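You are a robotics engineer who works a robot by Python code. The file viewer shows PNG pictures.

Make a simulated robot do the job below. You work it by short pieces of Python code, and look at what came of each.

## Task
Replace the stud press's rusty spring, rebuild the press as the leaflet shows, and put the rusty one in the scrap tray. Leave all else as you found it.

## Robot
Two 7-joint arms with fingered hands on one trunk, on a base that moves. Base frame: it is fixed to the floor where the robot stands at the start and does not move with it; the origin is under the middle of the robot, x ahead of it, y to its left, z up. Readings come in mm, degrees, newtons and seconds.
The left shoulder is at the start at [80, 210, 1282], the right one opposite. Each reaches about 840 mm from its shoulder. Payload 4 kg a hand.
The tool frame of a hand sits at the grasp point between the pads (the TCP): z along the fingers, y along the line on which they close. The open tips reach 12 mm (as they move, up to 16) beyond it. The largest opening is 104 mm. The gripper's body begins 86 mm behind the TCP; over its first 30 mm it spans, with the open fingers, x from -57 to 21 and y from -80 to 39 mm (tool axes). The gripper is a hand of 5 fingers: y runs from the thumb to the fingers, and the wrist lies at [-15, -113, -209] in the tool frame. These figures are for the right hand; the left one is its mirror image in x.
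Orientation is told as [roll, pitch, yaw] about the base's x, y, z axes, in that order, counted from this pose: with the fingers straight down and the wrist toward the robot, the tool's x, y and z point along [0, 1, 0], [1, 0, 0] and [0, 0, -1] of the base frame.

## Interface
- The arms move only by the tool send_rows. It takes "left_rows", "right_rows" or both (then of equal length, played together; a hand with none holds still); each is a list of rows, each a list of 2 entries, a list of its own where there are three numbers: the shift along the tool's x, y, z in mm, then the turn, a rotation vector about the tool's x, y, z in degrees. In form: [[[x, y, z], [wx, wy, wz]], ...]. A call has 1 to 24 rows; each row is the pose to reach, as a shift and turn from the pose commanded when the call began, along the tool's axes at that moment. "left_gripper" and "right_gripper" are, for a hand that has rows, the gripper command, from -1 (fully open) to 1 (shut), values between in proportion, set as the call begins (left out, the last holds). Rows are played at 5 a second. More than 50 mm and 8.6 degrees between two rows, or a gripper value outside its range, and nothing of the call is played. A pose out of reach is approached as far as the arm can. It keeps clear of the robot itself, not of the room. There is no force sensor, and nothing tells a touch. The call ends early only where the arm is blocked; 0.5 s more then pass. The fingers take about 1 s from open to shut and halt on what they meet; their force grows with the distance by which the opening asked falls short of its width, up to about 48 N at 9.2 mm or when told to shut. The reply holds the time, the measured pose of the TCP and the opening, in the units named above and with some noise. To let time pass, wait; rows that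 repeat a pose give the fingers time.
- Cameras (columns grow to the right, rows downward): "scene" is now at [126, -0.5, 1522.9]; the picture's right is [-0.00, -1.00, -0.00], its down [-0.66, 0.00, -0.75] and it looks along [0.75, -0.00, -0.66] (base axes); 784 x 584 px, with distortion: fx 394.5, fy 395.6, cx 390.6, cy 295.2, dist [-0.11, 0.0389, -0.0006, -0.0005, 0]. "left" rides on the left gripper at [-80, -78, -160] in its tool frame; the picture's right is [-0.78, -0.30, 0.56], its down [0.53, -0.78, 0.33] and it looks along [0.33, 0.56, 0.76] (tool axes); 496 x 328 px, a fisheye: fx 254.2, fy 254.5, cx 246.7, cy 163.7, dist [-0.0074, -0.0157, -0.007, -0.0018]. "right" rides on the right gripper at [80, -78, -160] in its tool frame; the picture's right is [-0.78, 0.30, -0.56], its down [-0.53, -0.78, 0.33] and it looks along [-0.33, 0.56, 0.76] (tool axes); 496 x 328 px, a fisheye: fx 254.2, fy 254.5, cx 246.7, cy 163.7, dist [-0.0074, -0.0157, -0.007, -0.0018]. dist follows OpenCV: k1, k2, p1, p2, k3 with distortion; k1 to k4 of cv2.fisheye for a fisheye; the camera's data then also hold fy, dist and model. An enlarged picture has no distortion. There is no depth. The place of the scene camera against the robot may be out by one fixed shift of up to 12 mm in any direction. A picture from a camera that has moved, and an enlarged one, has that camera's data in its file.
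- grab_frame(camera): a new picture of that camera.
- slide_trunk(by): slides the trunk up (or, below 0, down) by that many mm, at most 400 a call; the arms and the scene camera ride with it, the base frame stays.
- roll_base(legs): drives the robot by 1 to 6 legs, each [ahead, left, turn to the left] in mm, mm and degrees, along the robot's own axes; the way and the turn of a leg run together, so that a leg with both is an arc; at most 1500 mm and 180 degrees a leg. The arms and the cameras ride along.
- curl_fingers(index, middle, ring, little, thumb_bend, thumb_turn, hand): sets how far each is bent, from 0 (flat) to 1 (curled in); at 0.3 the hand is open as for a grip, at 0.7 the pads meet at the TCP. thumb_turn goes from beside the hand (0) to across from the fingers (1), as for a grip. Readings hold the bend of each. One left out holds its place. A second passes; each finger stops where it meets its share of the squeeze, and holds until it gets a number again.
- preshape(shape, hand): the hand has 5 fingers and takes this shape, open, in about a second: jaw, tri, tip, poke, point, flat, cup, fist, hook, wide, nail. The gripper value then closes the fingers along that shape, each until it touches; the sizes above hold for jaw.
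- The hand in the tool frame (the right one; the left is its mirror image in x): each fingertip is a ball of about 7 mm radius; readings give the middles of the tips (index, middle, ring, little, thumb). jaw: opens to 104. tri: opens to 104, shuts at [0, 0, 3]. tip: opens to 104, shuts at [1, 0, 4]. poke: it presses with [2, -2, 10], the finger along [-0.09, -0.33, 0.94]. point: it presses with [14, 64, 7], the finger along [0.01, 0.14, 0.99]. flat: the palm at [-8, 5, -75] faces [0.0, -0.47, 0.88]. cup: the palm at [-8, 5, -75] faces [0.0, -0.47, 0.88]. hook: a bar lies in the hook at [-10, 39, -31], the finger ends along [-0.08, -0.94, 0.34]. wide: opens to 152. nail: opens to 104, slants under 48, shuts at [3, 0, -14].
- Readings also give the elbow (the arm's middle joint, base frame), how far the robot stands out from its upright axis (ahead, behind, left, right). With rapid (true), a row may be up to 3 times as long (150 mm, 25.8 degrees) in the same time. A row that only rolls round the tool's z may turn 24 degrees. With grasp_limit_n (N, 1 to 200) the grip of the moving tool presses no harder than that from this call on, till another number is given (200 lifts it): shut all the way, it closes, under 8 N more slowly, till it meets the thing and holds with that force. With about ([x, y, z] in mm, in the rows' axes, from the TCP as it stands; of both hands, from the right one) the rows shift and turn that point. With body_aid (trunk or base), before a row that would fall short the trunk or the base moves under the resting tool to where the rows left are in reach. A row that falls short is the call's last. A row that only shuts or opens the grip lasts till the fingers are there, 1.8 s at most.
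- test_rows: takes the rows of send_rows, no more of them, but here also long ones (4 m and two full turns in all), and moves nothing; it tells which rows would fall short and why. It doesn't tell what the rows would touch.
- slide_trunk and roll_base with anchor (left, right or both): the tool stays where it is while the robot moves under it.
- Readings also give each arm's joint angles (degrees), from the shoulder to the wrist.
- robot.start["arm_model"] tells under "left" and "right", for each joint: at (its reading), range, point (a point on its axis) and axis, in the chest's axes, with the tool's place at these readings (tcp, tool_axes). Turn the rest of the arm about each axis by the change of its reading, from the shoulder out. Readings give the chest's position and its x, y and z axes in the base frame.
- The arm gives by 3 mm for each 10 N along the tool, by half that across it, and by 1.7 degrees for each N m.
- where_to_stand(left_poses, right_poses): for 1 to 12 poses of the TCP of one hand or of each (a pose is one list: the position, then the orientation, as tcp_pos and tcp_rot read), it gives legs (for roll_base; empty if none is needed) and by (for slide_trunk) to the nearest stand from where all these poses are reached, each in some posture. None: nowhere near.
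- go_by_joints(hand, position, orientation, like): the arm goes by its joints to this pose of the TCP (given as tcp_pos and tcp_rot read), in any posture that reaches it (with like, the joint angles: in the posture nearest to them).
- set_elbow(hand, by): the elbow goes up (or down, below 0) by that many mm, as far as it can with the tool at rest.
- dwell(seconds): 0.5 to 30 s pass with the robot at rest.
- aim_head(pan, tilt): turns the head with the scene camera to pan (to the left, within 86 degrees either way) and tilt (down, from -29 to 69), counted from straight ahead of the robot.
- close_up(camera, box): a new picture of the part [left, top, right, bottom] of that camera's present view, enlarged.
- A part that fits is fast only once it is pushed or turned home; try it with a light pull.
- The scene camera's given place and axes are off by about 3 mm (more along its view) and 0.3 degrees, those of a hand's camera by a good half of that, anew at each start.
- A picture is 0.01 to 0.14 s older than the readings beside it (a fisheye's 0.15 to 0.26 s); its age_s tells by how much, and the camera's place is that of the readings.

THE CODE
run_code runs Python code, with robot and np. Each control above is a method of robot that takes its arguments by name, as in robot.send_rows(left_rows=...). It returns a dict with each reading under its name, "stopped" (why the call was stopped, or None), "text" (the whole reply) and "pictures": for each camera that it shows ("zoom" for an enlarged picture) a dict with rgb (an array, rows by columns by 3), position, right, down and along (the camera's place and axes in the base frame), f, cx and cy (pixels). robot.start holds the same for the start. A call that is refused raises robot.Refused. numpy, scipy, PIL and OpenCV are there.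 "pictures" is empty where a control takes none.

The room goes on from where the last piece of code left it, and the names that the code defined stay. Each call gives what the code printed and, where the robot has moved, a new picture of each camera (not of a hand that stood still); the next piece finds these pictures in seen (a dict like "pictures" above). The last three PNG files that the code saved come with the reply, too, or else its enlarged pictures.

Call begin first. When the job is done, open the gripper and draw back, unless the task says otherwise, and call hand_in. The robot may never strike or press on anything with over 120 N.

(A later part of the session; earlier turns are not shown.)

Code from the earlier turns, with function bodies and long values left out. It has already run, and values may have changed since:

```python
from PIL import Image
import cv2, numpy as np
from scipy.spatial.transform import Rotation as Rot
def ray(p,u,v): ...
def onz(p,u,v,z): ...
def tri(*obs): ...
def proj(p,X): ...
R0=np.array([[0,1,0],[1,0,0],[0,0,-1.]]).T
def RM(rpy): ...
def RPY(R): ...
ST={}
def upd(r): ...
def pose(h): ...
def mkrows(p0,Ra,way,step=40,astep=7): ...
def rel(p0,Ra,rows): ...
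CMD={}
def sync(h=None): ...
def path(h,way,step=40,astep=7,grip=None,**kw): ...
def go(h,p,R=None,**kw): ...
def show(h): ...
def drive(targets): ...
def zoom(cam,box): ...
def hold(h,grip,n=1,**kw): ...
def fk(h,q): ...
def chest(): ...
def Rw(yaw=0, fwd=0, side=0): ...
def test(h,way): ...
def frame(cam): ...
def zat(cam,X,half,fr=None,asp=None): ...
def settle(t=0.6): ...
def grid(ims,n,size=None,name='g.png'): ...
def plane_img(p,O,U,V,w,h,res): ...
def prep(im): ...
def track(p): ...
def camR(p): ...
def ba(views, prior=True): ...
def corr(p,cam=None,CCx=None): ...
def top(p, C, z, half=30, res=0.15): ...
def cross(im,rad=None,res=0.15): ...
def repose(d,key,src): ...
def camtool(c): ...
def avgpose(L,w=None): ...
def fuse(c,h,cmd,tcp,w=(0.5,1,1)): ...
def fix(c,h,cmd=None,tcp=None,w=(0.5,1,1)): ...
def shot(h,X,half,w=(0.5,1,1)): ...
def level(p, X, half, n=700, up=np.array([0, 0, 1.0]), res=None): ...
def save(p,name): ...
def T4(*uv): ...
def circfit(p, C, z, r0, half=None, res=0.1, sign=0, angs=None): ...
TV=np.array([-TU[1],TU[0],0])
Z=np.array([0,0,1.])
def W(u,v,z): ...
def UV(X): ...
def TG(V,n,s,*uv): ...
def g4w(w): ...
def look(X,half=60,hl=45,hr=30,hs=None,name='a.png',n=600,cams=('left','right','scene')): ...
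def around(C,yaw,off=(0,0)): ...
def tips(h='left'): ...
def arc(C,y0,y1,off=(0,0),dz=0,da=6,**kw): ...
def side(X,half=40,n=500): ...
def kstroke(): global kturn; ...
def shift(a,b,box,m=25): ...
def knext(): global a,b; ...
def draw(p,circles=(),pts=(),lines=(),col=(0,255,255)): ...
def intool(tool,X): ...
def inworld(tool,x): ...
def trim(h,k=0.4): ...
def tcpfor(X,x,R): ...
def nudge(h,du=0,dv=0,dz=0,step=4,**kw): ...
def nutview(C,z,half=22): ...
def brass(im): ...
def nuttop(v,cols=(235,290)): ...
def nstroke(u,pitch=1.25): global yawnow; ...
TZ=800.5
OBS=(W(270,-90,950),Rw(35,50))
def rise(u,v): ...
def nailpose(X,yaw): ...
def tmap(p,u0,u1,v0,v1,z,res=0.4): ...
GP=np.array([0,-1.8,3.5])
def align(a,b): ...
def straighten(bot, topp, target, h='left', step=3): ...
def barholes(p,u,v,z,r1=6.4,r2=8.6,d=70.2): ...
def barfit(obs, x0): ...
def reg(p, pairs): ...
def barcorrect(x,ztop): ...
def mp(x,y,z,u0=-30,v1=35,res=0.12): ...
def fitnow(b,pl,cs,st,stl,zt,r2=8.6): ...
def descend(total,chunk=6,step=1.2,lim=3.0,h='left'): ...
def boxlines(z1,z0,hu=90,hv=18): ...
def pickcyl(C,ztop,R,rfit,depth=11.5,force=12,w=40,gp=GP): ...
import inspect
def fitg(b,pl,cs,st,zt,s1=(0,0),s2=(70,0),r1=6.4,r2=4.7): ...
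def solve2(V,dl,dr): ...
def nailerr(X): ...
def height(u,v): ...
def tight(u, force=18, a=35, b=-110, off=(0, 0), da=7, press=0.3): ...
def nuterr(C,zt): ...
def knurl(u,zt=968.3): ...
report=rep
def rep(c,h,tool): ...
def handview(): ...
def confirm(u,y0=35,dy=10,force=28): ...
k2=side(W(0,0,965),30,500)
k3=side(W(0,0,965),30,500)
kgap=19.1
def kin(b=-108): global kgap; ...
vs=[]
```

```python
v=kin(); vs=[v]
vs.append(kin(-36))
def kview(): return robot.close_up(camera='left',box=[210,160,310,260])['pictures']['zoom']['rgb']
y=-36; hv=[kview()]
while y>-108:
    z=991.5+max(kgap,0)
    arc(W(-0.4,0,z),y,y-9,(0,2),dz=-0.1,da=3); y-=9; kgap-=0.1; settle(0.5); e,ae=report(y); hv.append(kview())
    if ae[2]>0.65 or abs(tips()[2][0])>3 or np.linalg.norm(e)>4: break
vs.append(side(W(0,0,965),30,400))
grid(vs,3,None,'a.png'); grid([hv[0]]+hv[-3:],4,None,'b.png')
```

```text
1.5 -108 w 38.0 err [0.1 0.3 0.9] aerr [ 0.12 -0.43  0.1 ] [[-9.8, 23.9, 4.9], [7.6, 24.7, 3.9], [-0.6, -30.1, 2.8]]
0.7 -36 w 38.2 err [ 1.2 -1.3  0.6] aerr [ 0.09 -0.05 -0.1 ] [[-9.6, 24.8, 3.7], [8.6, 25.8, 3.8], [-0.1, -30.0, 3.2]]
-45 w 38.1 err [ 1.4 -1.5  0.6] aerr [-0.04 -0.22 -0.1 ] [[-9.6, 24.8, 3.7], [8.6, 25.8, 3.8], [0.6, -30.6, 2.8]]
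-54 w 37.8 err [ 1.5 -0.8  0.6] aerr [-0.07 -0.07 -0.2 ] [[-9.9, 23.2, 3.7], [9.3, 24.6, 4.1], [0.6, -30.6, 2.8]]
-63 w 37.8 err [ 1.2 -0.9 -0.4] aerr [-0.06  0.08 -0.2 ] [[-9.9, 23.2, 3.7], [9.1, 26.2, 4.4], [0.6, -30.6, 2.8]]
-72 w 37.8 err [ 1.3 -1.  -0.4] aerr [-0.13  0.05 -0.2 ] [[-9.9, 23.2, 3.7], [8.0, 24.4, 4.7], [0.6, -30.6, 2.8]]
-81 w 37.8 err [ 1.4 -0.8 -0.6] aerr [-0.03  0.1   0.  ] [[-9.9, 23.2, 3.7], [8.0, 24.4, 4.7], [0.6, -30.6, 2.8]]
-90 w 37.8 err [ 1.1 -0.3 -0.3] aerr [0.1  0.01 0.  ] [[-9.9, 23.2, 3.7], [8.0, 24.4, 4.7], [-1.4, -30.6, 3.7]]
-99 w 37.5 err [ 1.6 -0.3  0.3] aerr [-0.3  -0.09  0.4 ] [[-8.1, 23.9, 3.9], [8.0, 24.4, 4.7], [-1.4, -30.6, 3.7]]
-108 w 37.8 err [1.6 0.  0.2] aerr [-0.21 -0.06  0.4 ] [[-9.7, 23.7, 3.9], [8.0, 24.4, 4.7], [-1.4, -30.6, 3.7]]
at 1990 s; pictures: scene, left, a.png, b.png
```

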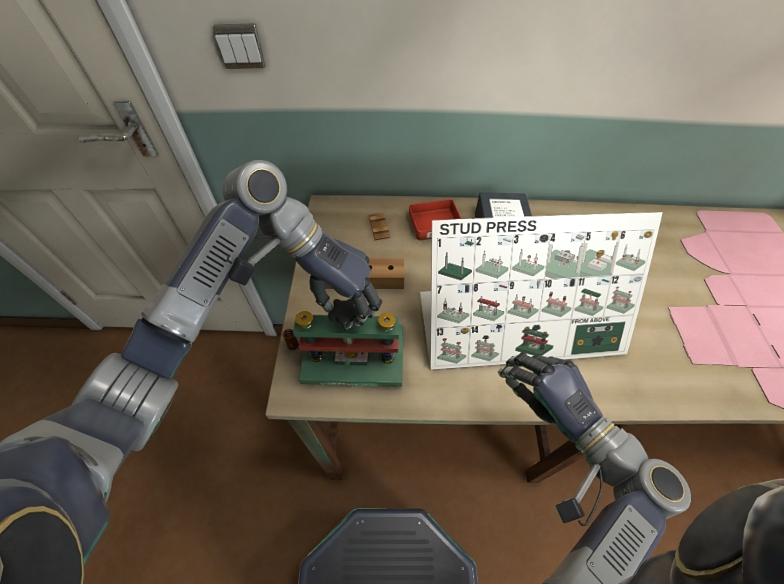

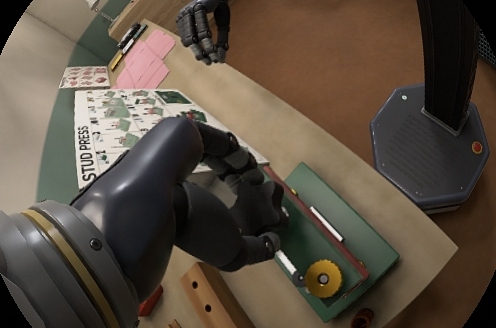

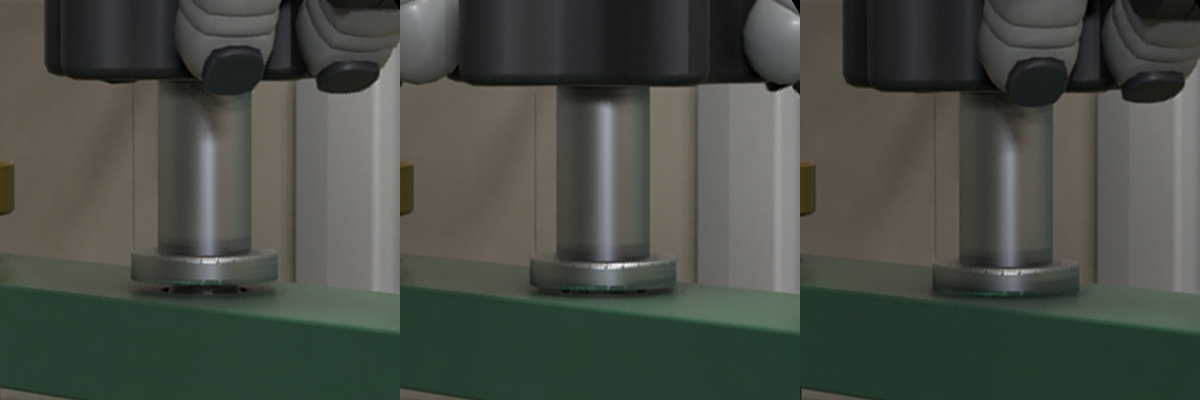

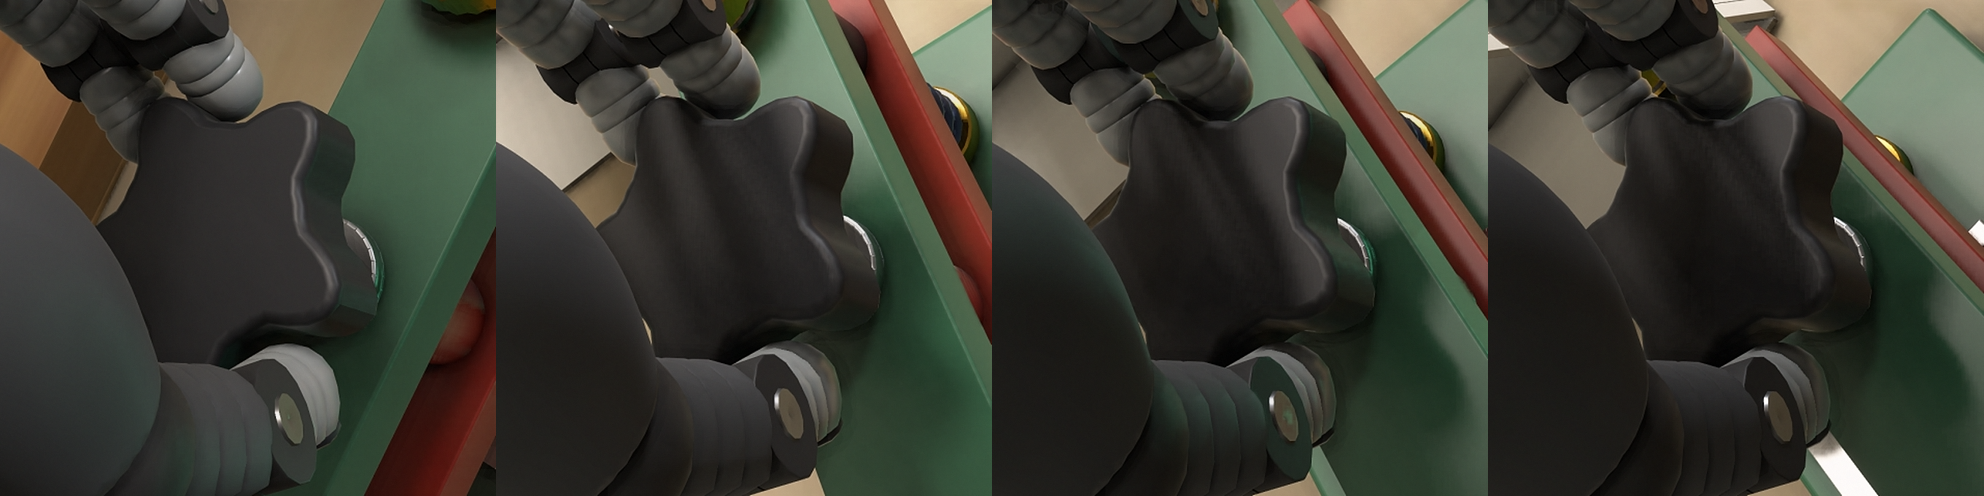

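```python
kgap=0; z=991.5
hold('left',g4w(68),4); arc(W(-0.4,0,z),-108,36,(0,2),da=8); hold('left',1,5,grasp_limit_n=18); settle(0.5); report(36)
y=36; hv=[kview()]
while y>-12:
    arc(W(-0.4,0,z),y,y-6,(0,2),da=2); y-=6; settle(0.5); e,ae=report(y); hv.append(kview())
    if ae[2]>0.7 or abs(tips()[2][0])>3.2 or np.linalg.norm(e)>4: break
v=side(W(0,0,965),30,500)
save(v,'a.png'); grid([hv[0]]+hv[-3:],4,None,'b.png')
```

```text
36 w 38.5 err [ 2.4  0.4 -0.2] aerr [ 0.14 -0.15 -0.1 ] [[-9.5, 23.6, 4.1], [8.9, 26.6, 3.4], [-0.7, -29.3, 3.1]]
30 w 38.2 err [ 0.3 -0.   0.5] aerr [-0.2  0.1  0.5] [[-8.6, 24.2, 4.9], [10.6, 25.9, 4.6], [-2.6, -29.9, 2.9]]
24 w 37.7 err [ 1.4 -0.9  0.8] aerr [-0.1   0.17  0.6 ] [[-8.7, 23.3, 3.8], [9.7, 27.3, 3.5], [-2.2, -29.8, 3.5]]
18 w 38.0 err [ 0.5 -0.3  0.3] aerr [0.   0.22 1.3 ] [[-8.7, 23.3, 3.8], [9.7, 27.3, 3.5], [-3.5, -29.7, 3.0]]
at 2003 s; pictures: scene, left, a.png, b.png
```

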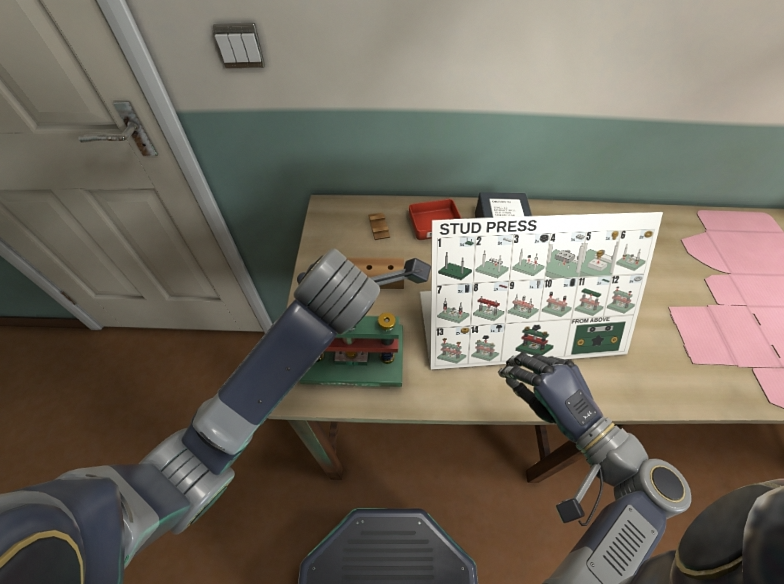

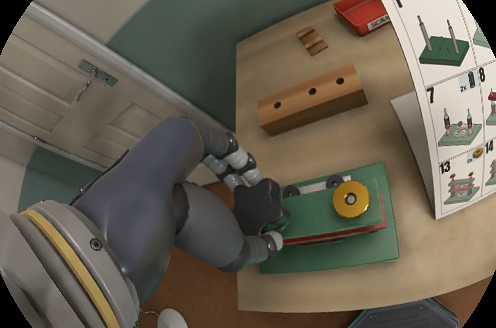

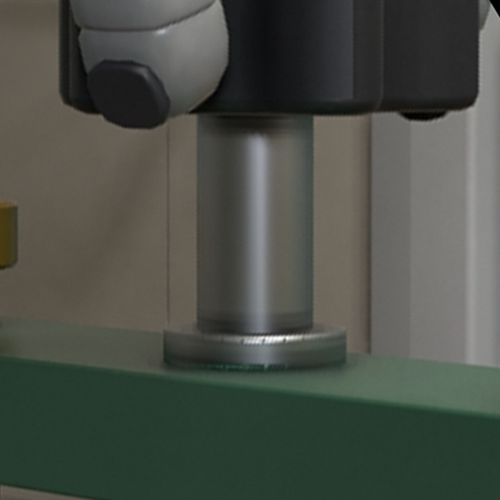

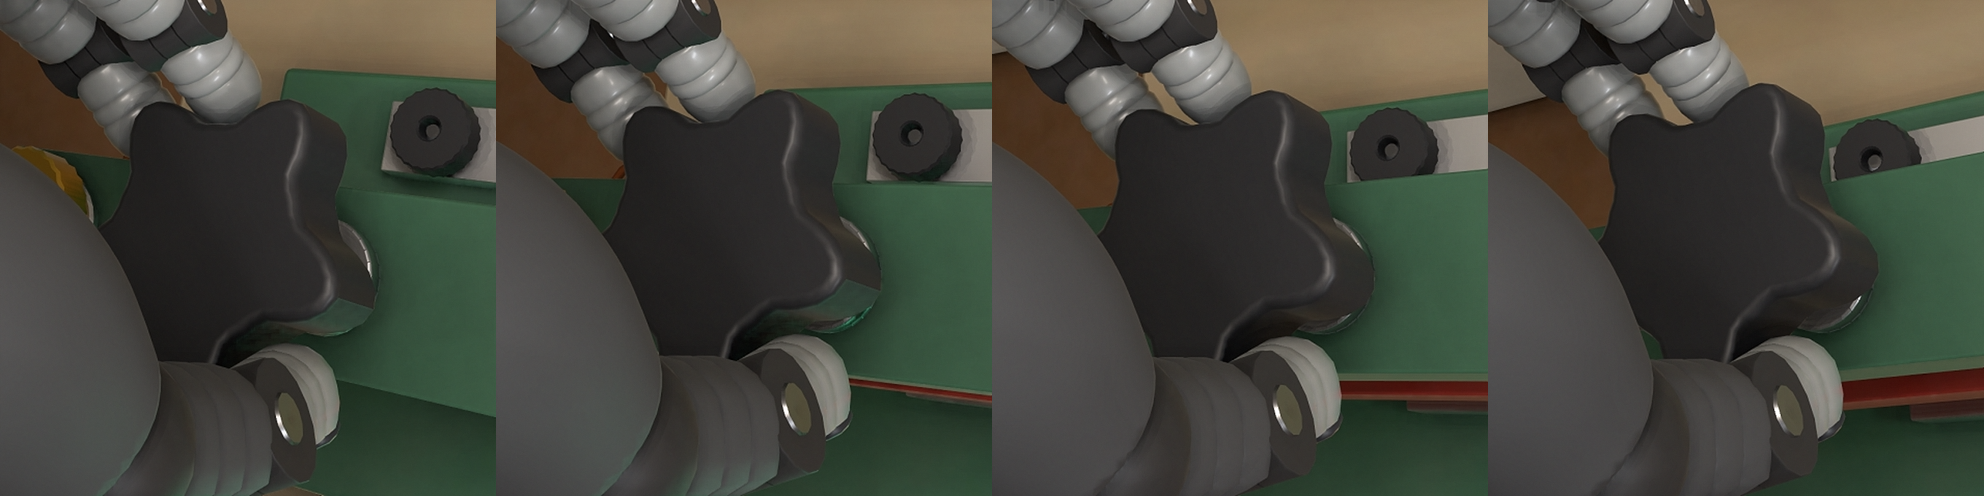

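```python
hold('left',g4w(68),4)
go('left',*around(W(-0.4,0,991.5),30,(0,2)),astep=4)
nudge('left',dz=50,step=10); go('left',W(-20,10,1070),Rw(-10),step=15); settle()
b=side(W(0,0,915),115,1000); save(b,'b.png')
pl=shot('left',W(0,0,970),100); Image.fromarray(tmap(pl,-110,110,-70,70,997.5,0.2)).save('a.png')
```

```text
at 2009 s; pictures: scene, left, b.png, a.png
```

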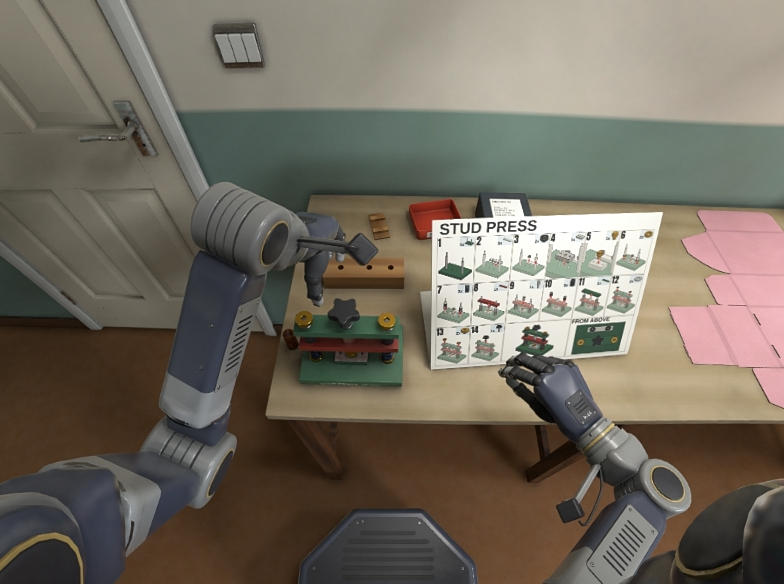

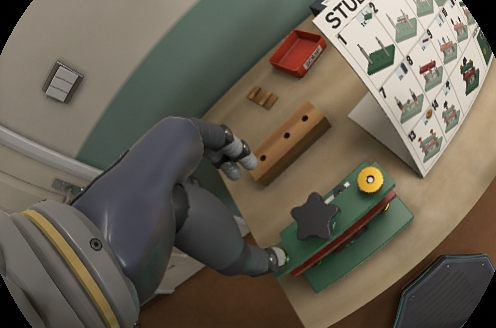

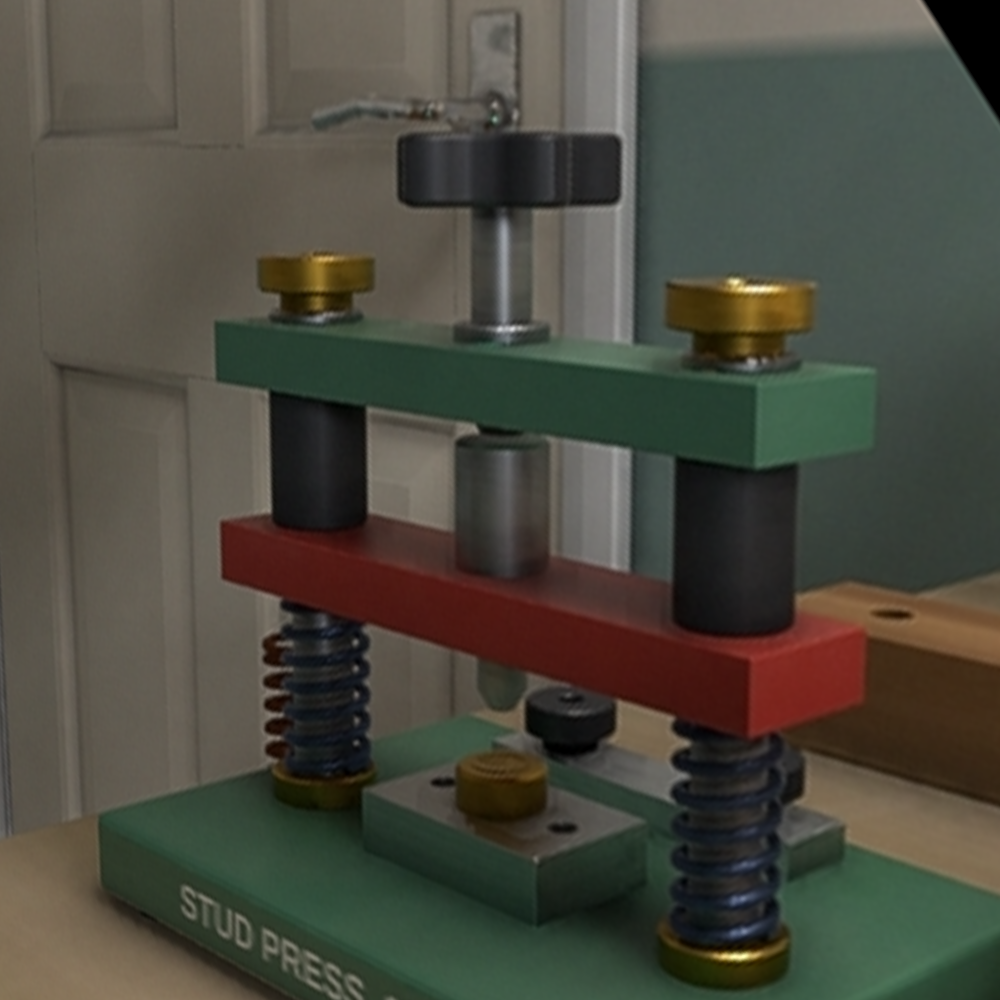

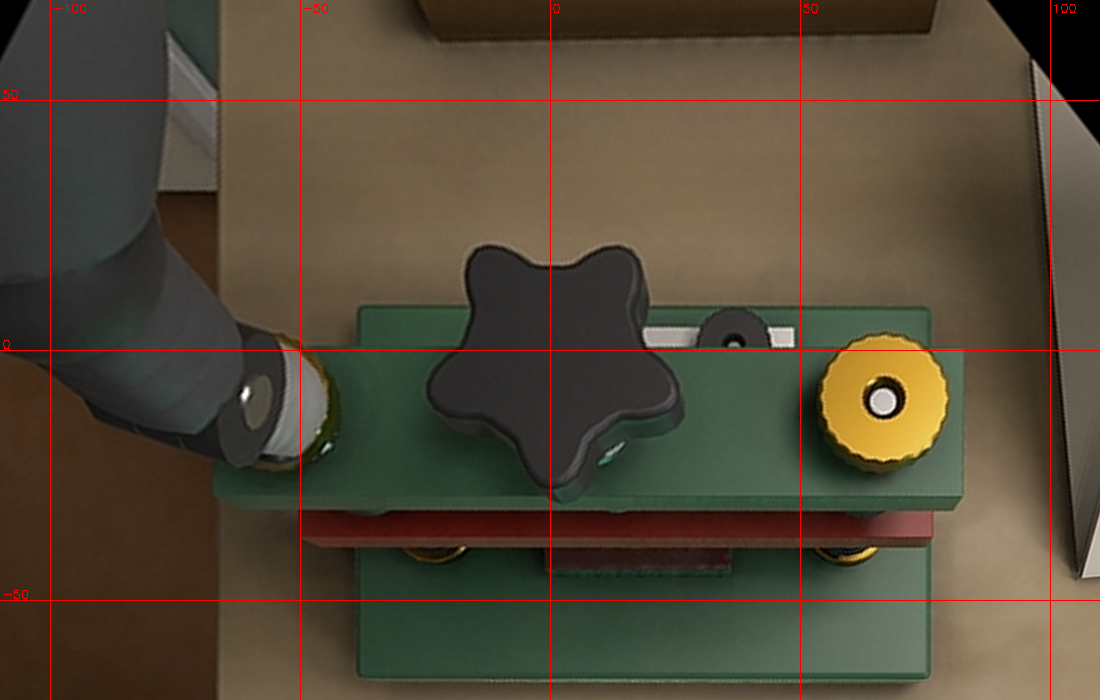

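```python
s0=frame('scene')
for nm,px,z in [('door bottom L',(103,327),0),('door bottom R',(265,331),0),('skirt',(20,326),0),('table BL',(311,195),TZ),('table FL',(268,417),TZ),('table back',(700,206),TZ)]:
    X=onz(s0,*px,z) if len(inspect.signature(onz).parameters)==4 else onz(s0,px,z); print(nm,X.round(),UV(X).round())
pt=shot('left',W(185,408,815),45); ps=shot('scene',W(185,408,815),50)
grid([tmap(pt,80,300,320,500,830,0.33),tmap(ps,80,300,320,500,830,0.33)],2,None,'a.png')
r=upd(robot.aim_head(pan=65,tilt=50)); s1=frame('scene'); save(s1,'b.png')
print({k:v for k,v in ST.items() if 'stand' in k or 'elbow' in k or 'robot' in k or 'chest' in k})
```

```text
door bottom L [-590.  289.    0.] [-1296.   510.     0.]
door bottom R [193. 393.  -0.] [-507.  514.   -0.]
skirt [-1014.   227.     0.] [-1725.   503.     0.]
table BL [536. 421. 800.] [-163.  498.  800.]
table FL [ 617. -194.  800.] [-161. -122.  800.]
table back [1646.  560.  800.] [955. 495. 800.]
{'left_elbow': [630.3, -319.6, 1044.7], 'right_elbow': [1000.7, -487.4, 1044.3], 'robot x, y, heading': [899.7, -497.4, 98.2], 'stands out': [543.0, 270.0, 299.0, 393.0], 'chest position': [897.0, -495.1, 1312.1], 'chest axes': [[-0.1459, 0.9893, -0.0016], [-0.9893, -0.1459, 0.0], [-0.0002, 0.0016, 1.0]]}
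at 2011 s; pictures: scene, a.png, b.png
```

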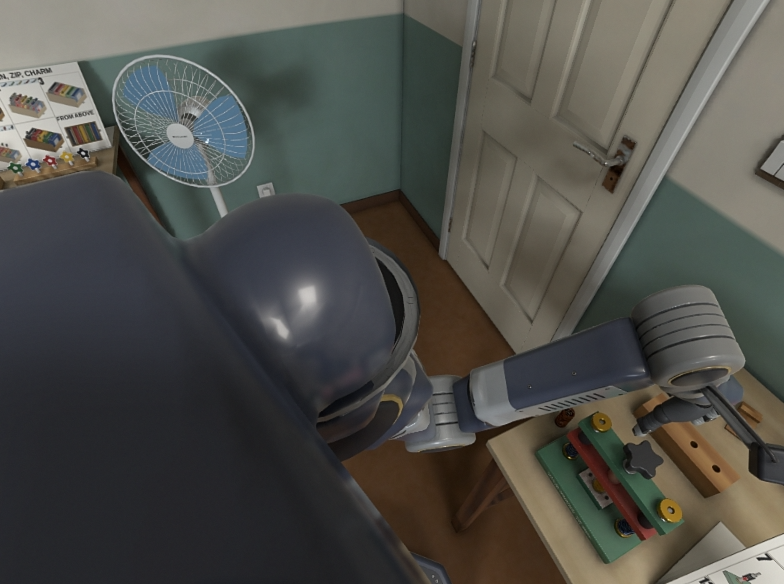

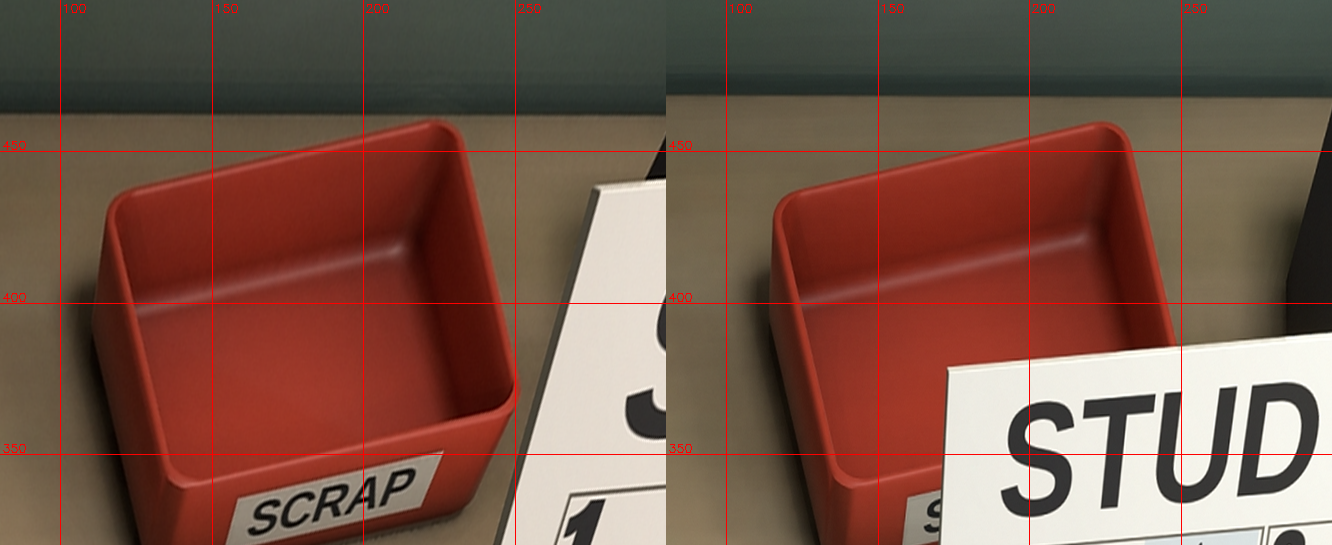

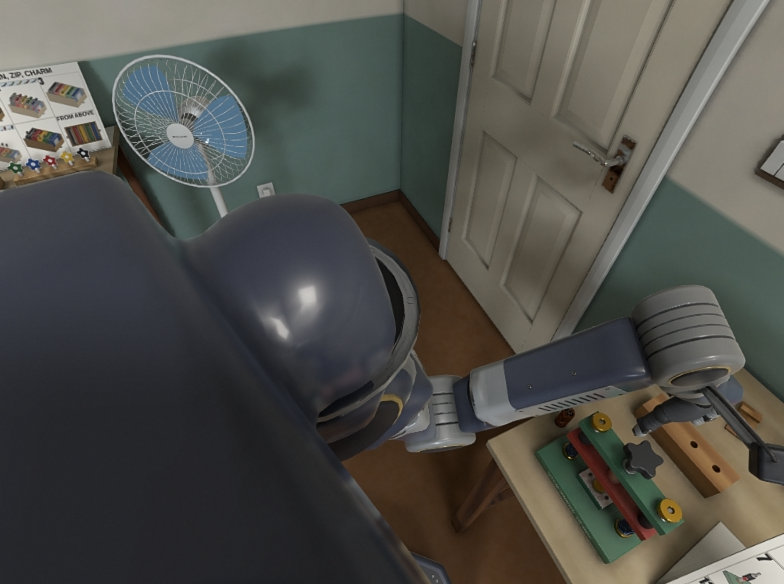

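```python
upd(robot.aim_head(pan=0,tilt=55))
print({k:robot.start[k] for k in robot.start if 'tcp' in k or 'joint' in k or 'stands' in k or 'chest pos' in k})
RS=W(-128.8,34.9,0); Rr=Rw(-25)
path('left',[(W(-128.8,34.9,1060),Rr),(W(-128.8,34.9,975),Rr)],step=20,grip=g4w(40)); settle(); trim('left'); show('left')
V=look(W(-110,30,920),110,cams=('left','right','scene'))
```

```text
{'left_tcp_pos': [513.7, 183.3, 1014.3], 'left_tcp_rot': [0.0, 0.1, -0.1], 'left_joint angles': [-2.6, 26.1, 0.5, 107.4, -1.5, -96.4, 1.4], 'right_tcp_pos': [361.5, -226.2, 1037.0], 'right_tcp_rot': [0.2, 0.1, 0.0], 'right_joint angles': [-8.7, 9.1, 20.7, 138.9, 4.8, -111.0, -9.5], 'stands out': [589.0, 270.0, 277.0, 290.0], 'chest position': [2.8, -0.9, 1282.8]}
left pos [629.7 -35.2 975.6] rot [ 0.1  0.1 72.3] err [ 0.66 -0.8   0.66] aerr [-0.02  0.07 -0.  ] w 39.9 J [26.7, 18.8, -21.4, 101.8, 24.4, -85.7, -24.9] t 2015.7
at 2016 s; pictures: scene, left, a.png
```

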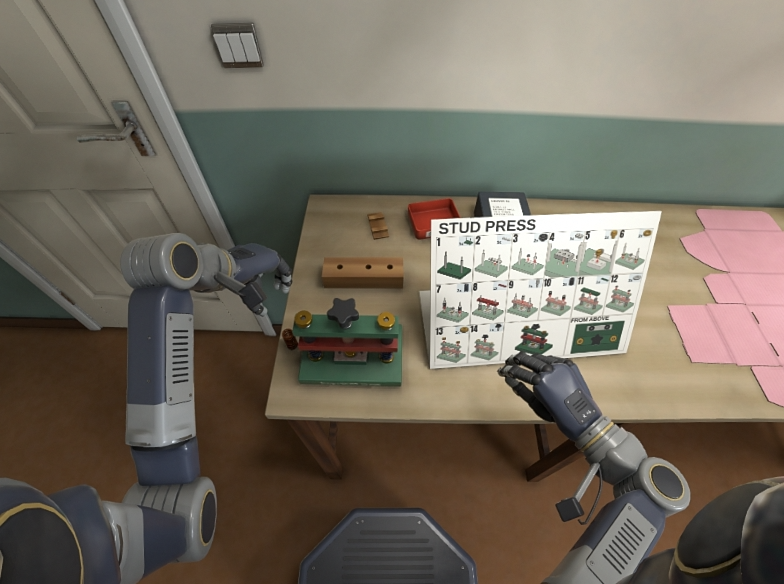

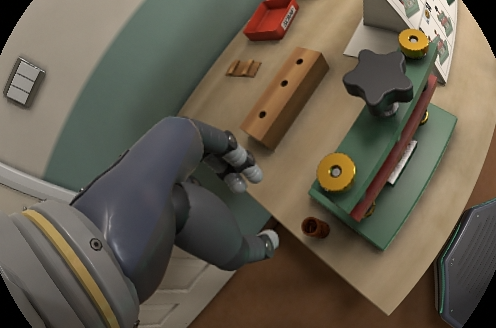

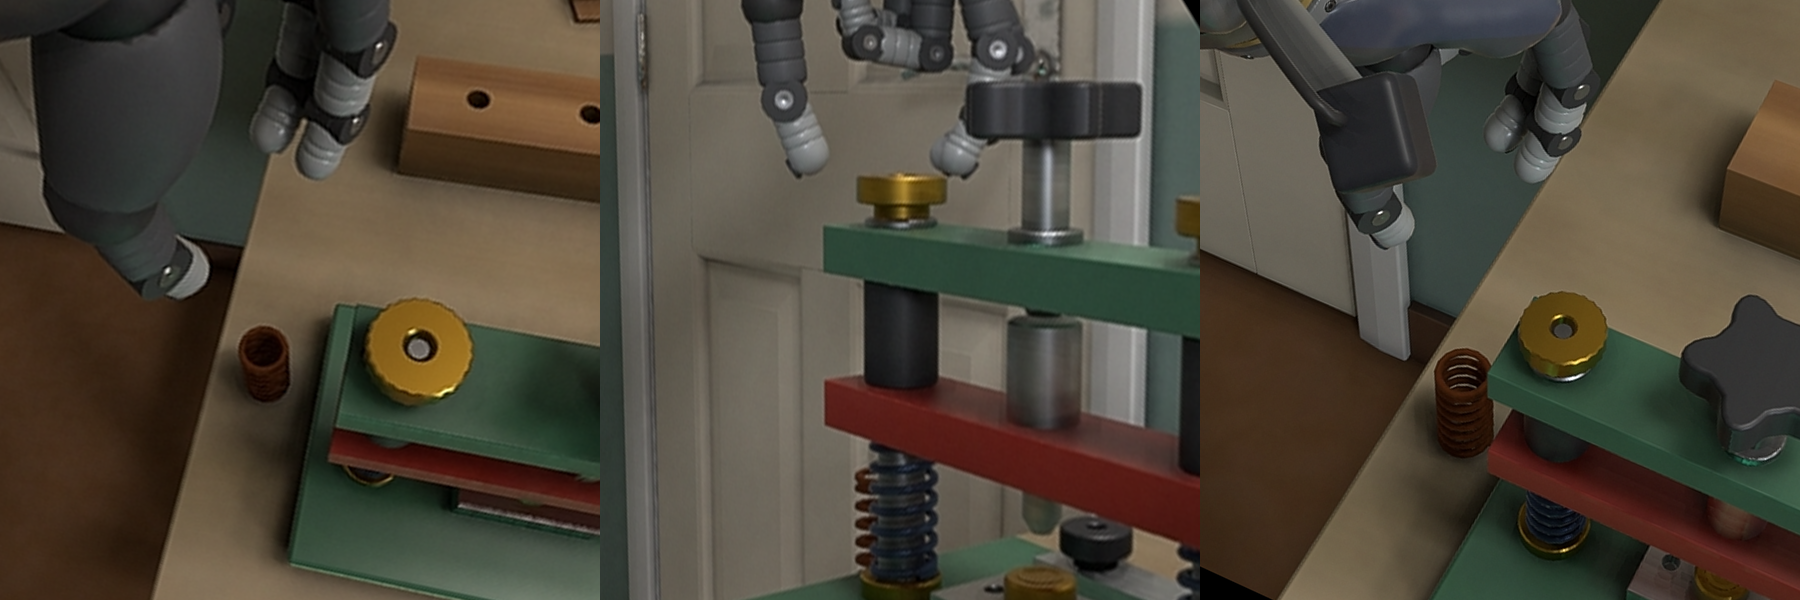

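```python
go('left',tcpfor(RS+Z*(850.5+22),GP,Rr),step=10); settle(); trim('left'); show('left')
p=shot('left',RS+Z*850.5,28); cf=circfit(p,RS,850.5,11.6); d=np.array([*cf[:2],0])-inworld(p['tool'],GP); d[2]=0
print('found',UV([*cf[:2],0]),cf[2].round(2),'corr',d)
save(cross(top(p,cf,850.5,25,0.1),[11.6],0.1),'b.png')
V=look(W(-110,30,920),110,cams=('left','right','scene'))
```

```text
left pos [629.9 -31.5 877.2] rot [ 0.1  0.1 72.3] err [0.36 0.53 1.04] aerr [-0.03  0.05 -0.01] w 39.9 J [26.9, 11.1, -21.3, 89.8, 23.7, -68.4, -33.5] t 2018.8
found [-127.98   34.3     0.  ] 11.82 corr [ 0.71 -1.16  0.  ]
at 2019 s; pictures: scene, left, b.png, a.png
```

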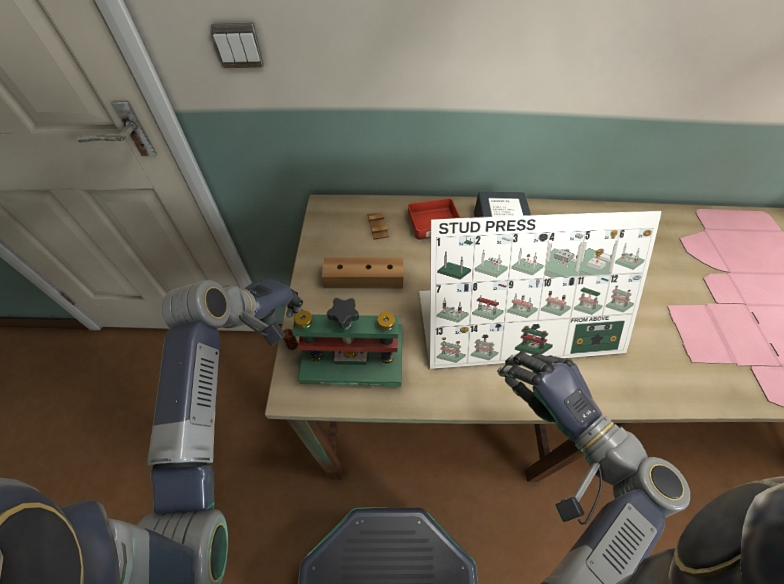

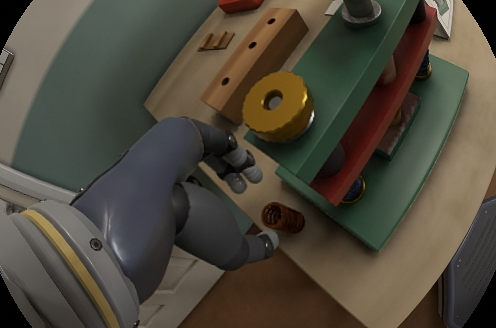

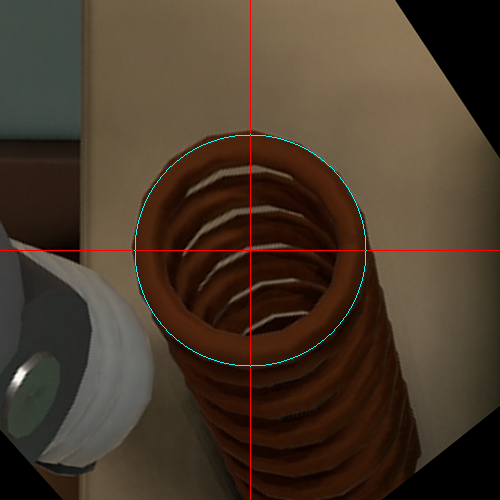

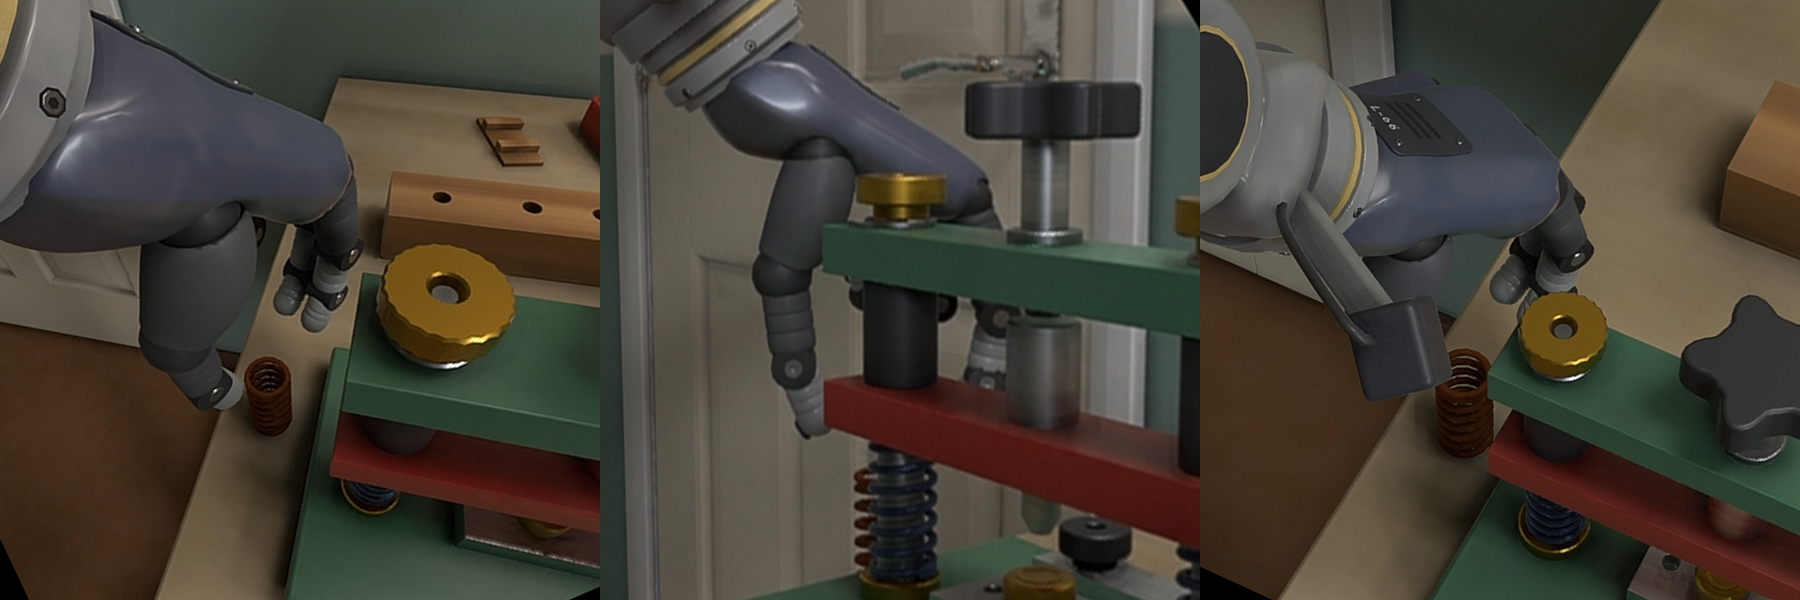

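```python
go('left',CMD['left'][0]+d*0.8,step=3); nudge('left',dz=-22-11.5,step=5); settle(); show('left')
hold('left',1,8,grasp_limit_n=4); hold('left',1,3,grasp_limit_n=11); settle(); print(tips(),ST['left_grip_width'])
nudge('left',dz=25,step=4); settle(); print(tips(),ST['left_grip_width'])
V=look(RS+Z*855,50,cams=('left','right','scene'))
```

```text
left pos [630.6 -32.5 842.9] rot [ 0.1  0.1 72.3] err [0.49 0.45 0.24] aerr [-0.03  0.05 -0.01] w 39.9 J [26.8, 9.6, -21.1, 85.0, 24.3, -62.8, -36.4] t 2021.6
[[-8.4, 12.2, 5.3], [8.8, 12.8, 4.0], [-0.9, -17.6, 3.6]] 14.5
[[-9.3, 11.2, 4.5], [8.8, 12.8, 4.0], [-0.2, -17.8, 2.7]] 12.7
at 2028 s; pictures: scene, left, a.png
```

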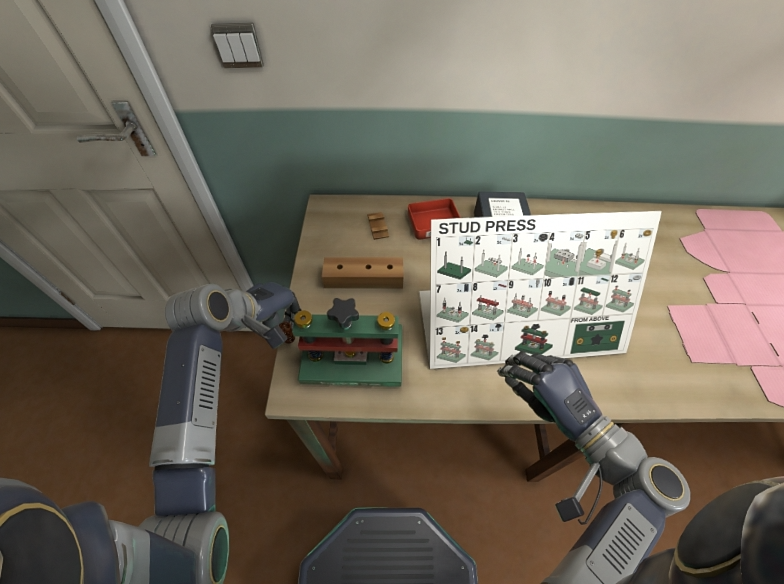

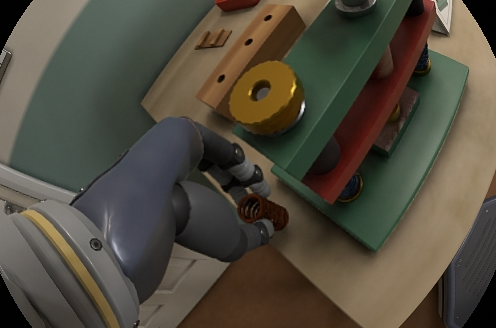

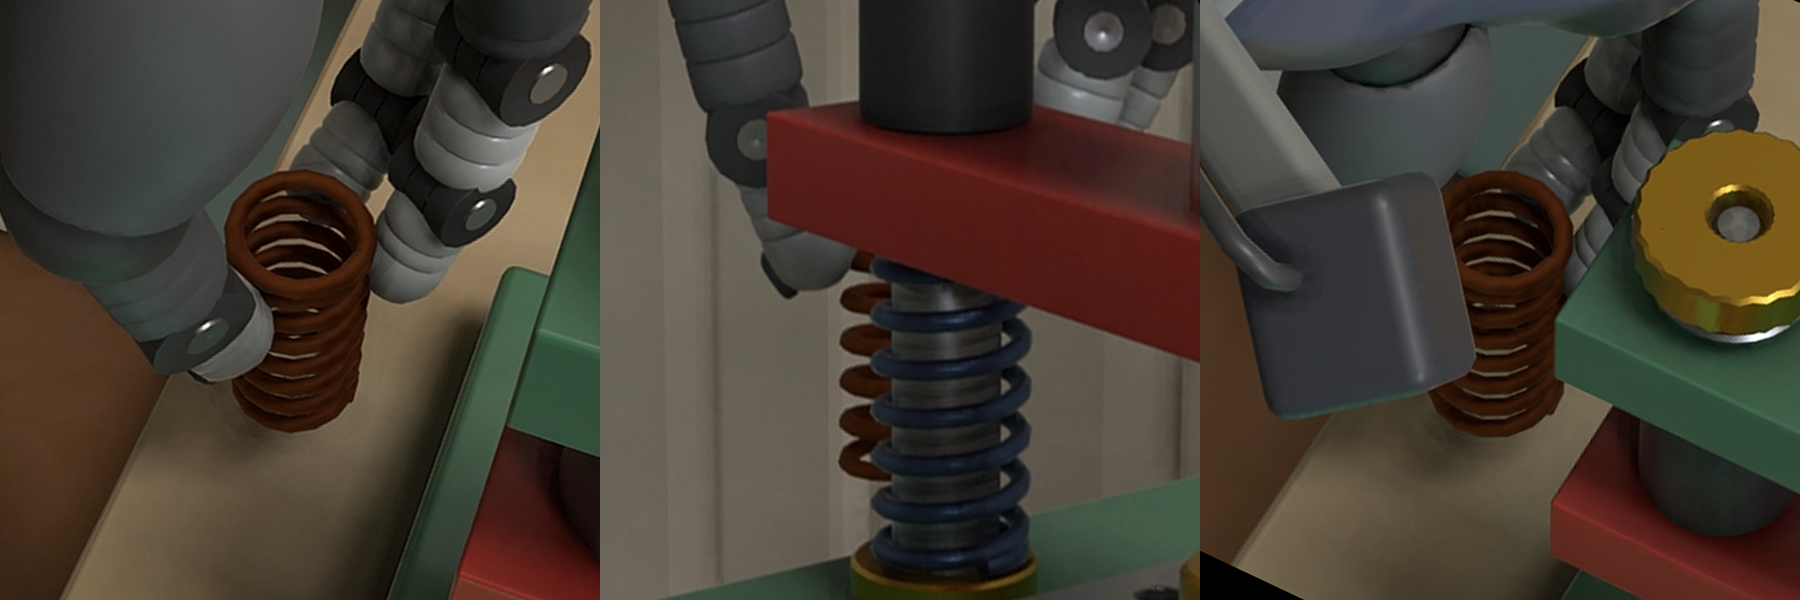

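```python
nudge('left',dz=225,step=14)
x,y,h=ST['robot x, y, heading']; Rb=Rot.from_euler('z',h,degrees=True).as_matrix(); O=np.array([x,y,0])
go('left',O+Rb@[400,200,1095],Rb@R0,step=15,astep=4)
wr=[(OBS[0]+Z*60-TV*30,OBS[1]),(O+Rb@[362,-226,1080],Rb@R0)]
print(test('right',wr))
```

```text
every row is in reach
right fingertips at the last pose, as now bent (base frame): [[1061.0, -98.0, 1075.0], [1078.0, -97.0, 1075.0], [1097.0, -111.0, 1134.0], [1108.0, -110.0, 1141.0], [1073.0, -118.0, 1076.0]]
at 2034 s; pictures: scene, left
```

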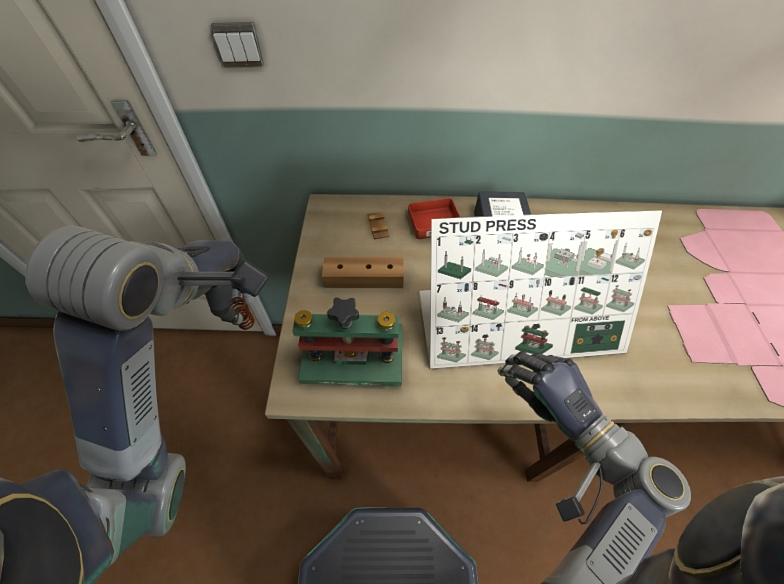

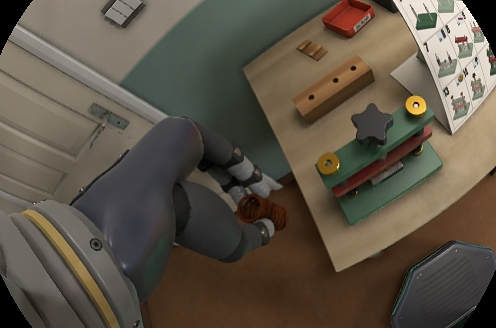

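```python
b=side(W(0,0,900),130,800)
path('right',wr,step=25,astep=5); settle(); show('right')
z1=robot.close_up(camera='scene',box=[280,280,425,400])['pictures']['zoom']['rgb']
z2=robot.close_up(camera='scene',box=[425,210,665,375])['pictures']['zoom']['rgb']
z3=robot.close_up(camera='scene',box=[505,305,640,370])['pictures']['zoom']['rgb']
grid([b,cv2.resize(z1,(int(800*z1.shape[1]/z1.shape[0]),800))[:,80:880]],2,None,'a.png'); save(z2,'b.png'); save(z3,'c.png')
print(ST['stands out'],ST['left_elbow'],ST['right_elbow'],ST['left_grip_width'])
```

```text
right pos [1071.4 -105.6 1080.1] rot [-0.3  0.1 98.1] err [-0.36  1.27  0.1 ] aerr [-0.06 -0.31 -0.1 ] w 5.3 J [44.9, 15.6, -36.2, 139.5, 13.9, -114.1, 3.7] t 2038.3
[454.0, 270.0, 349.0, 320.0] [584.6, -367.5, 1040.1] [1142.1, -341.5, 1017.9] 13.4
at 2038 s; pictures: scene, right, a.png, b.png, c.png
```

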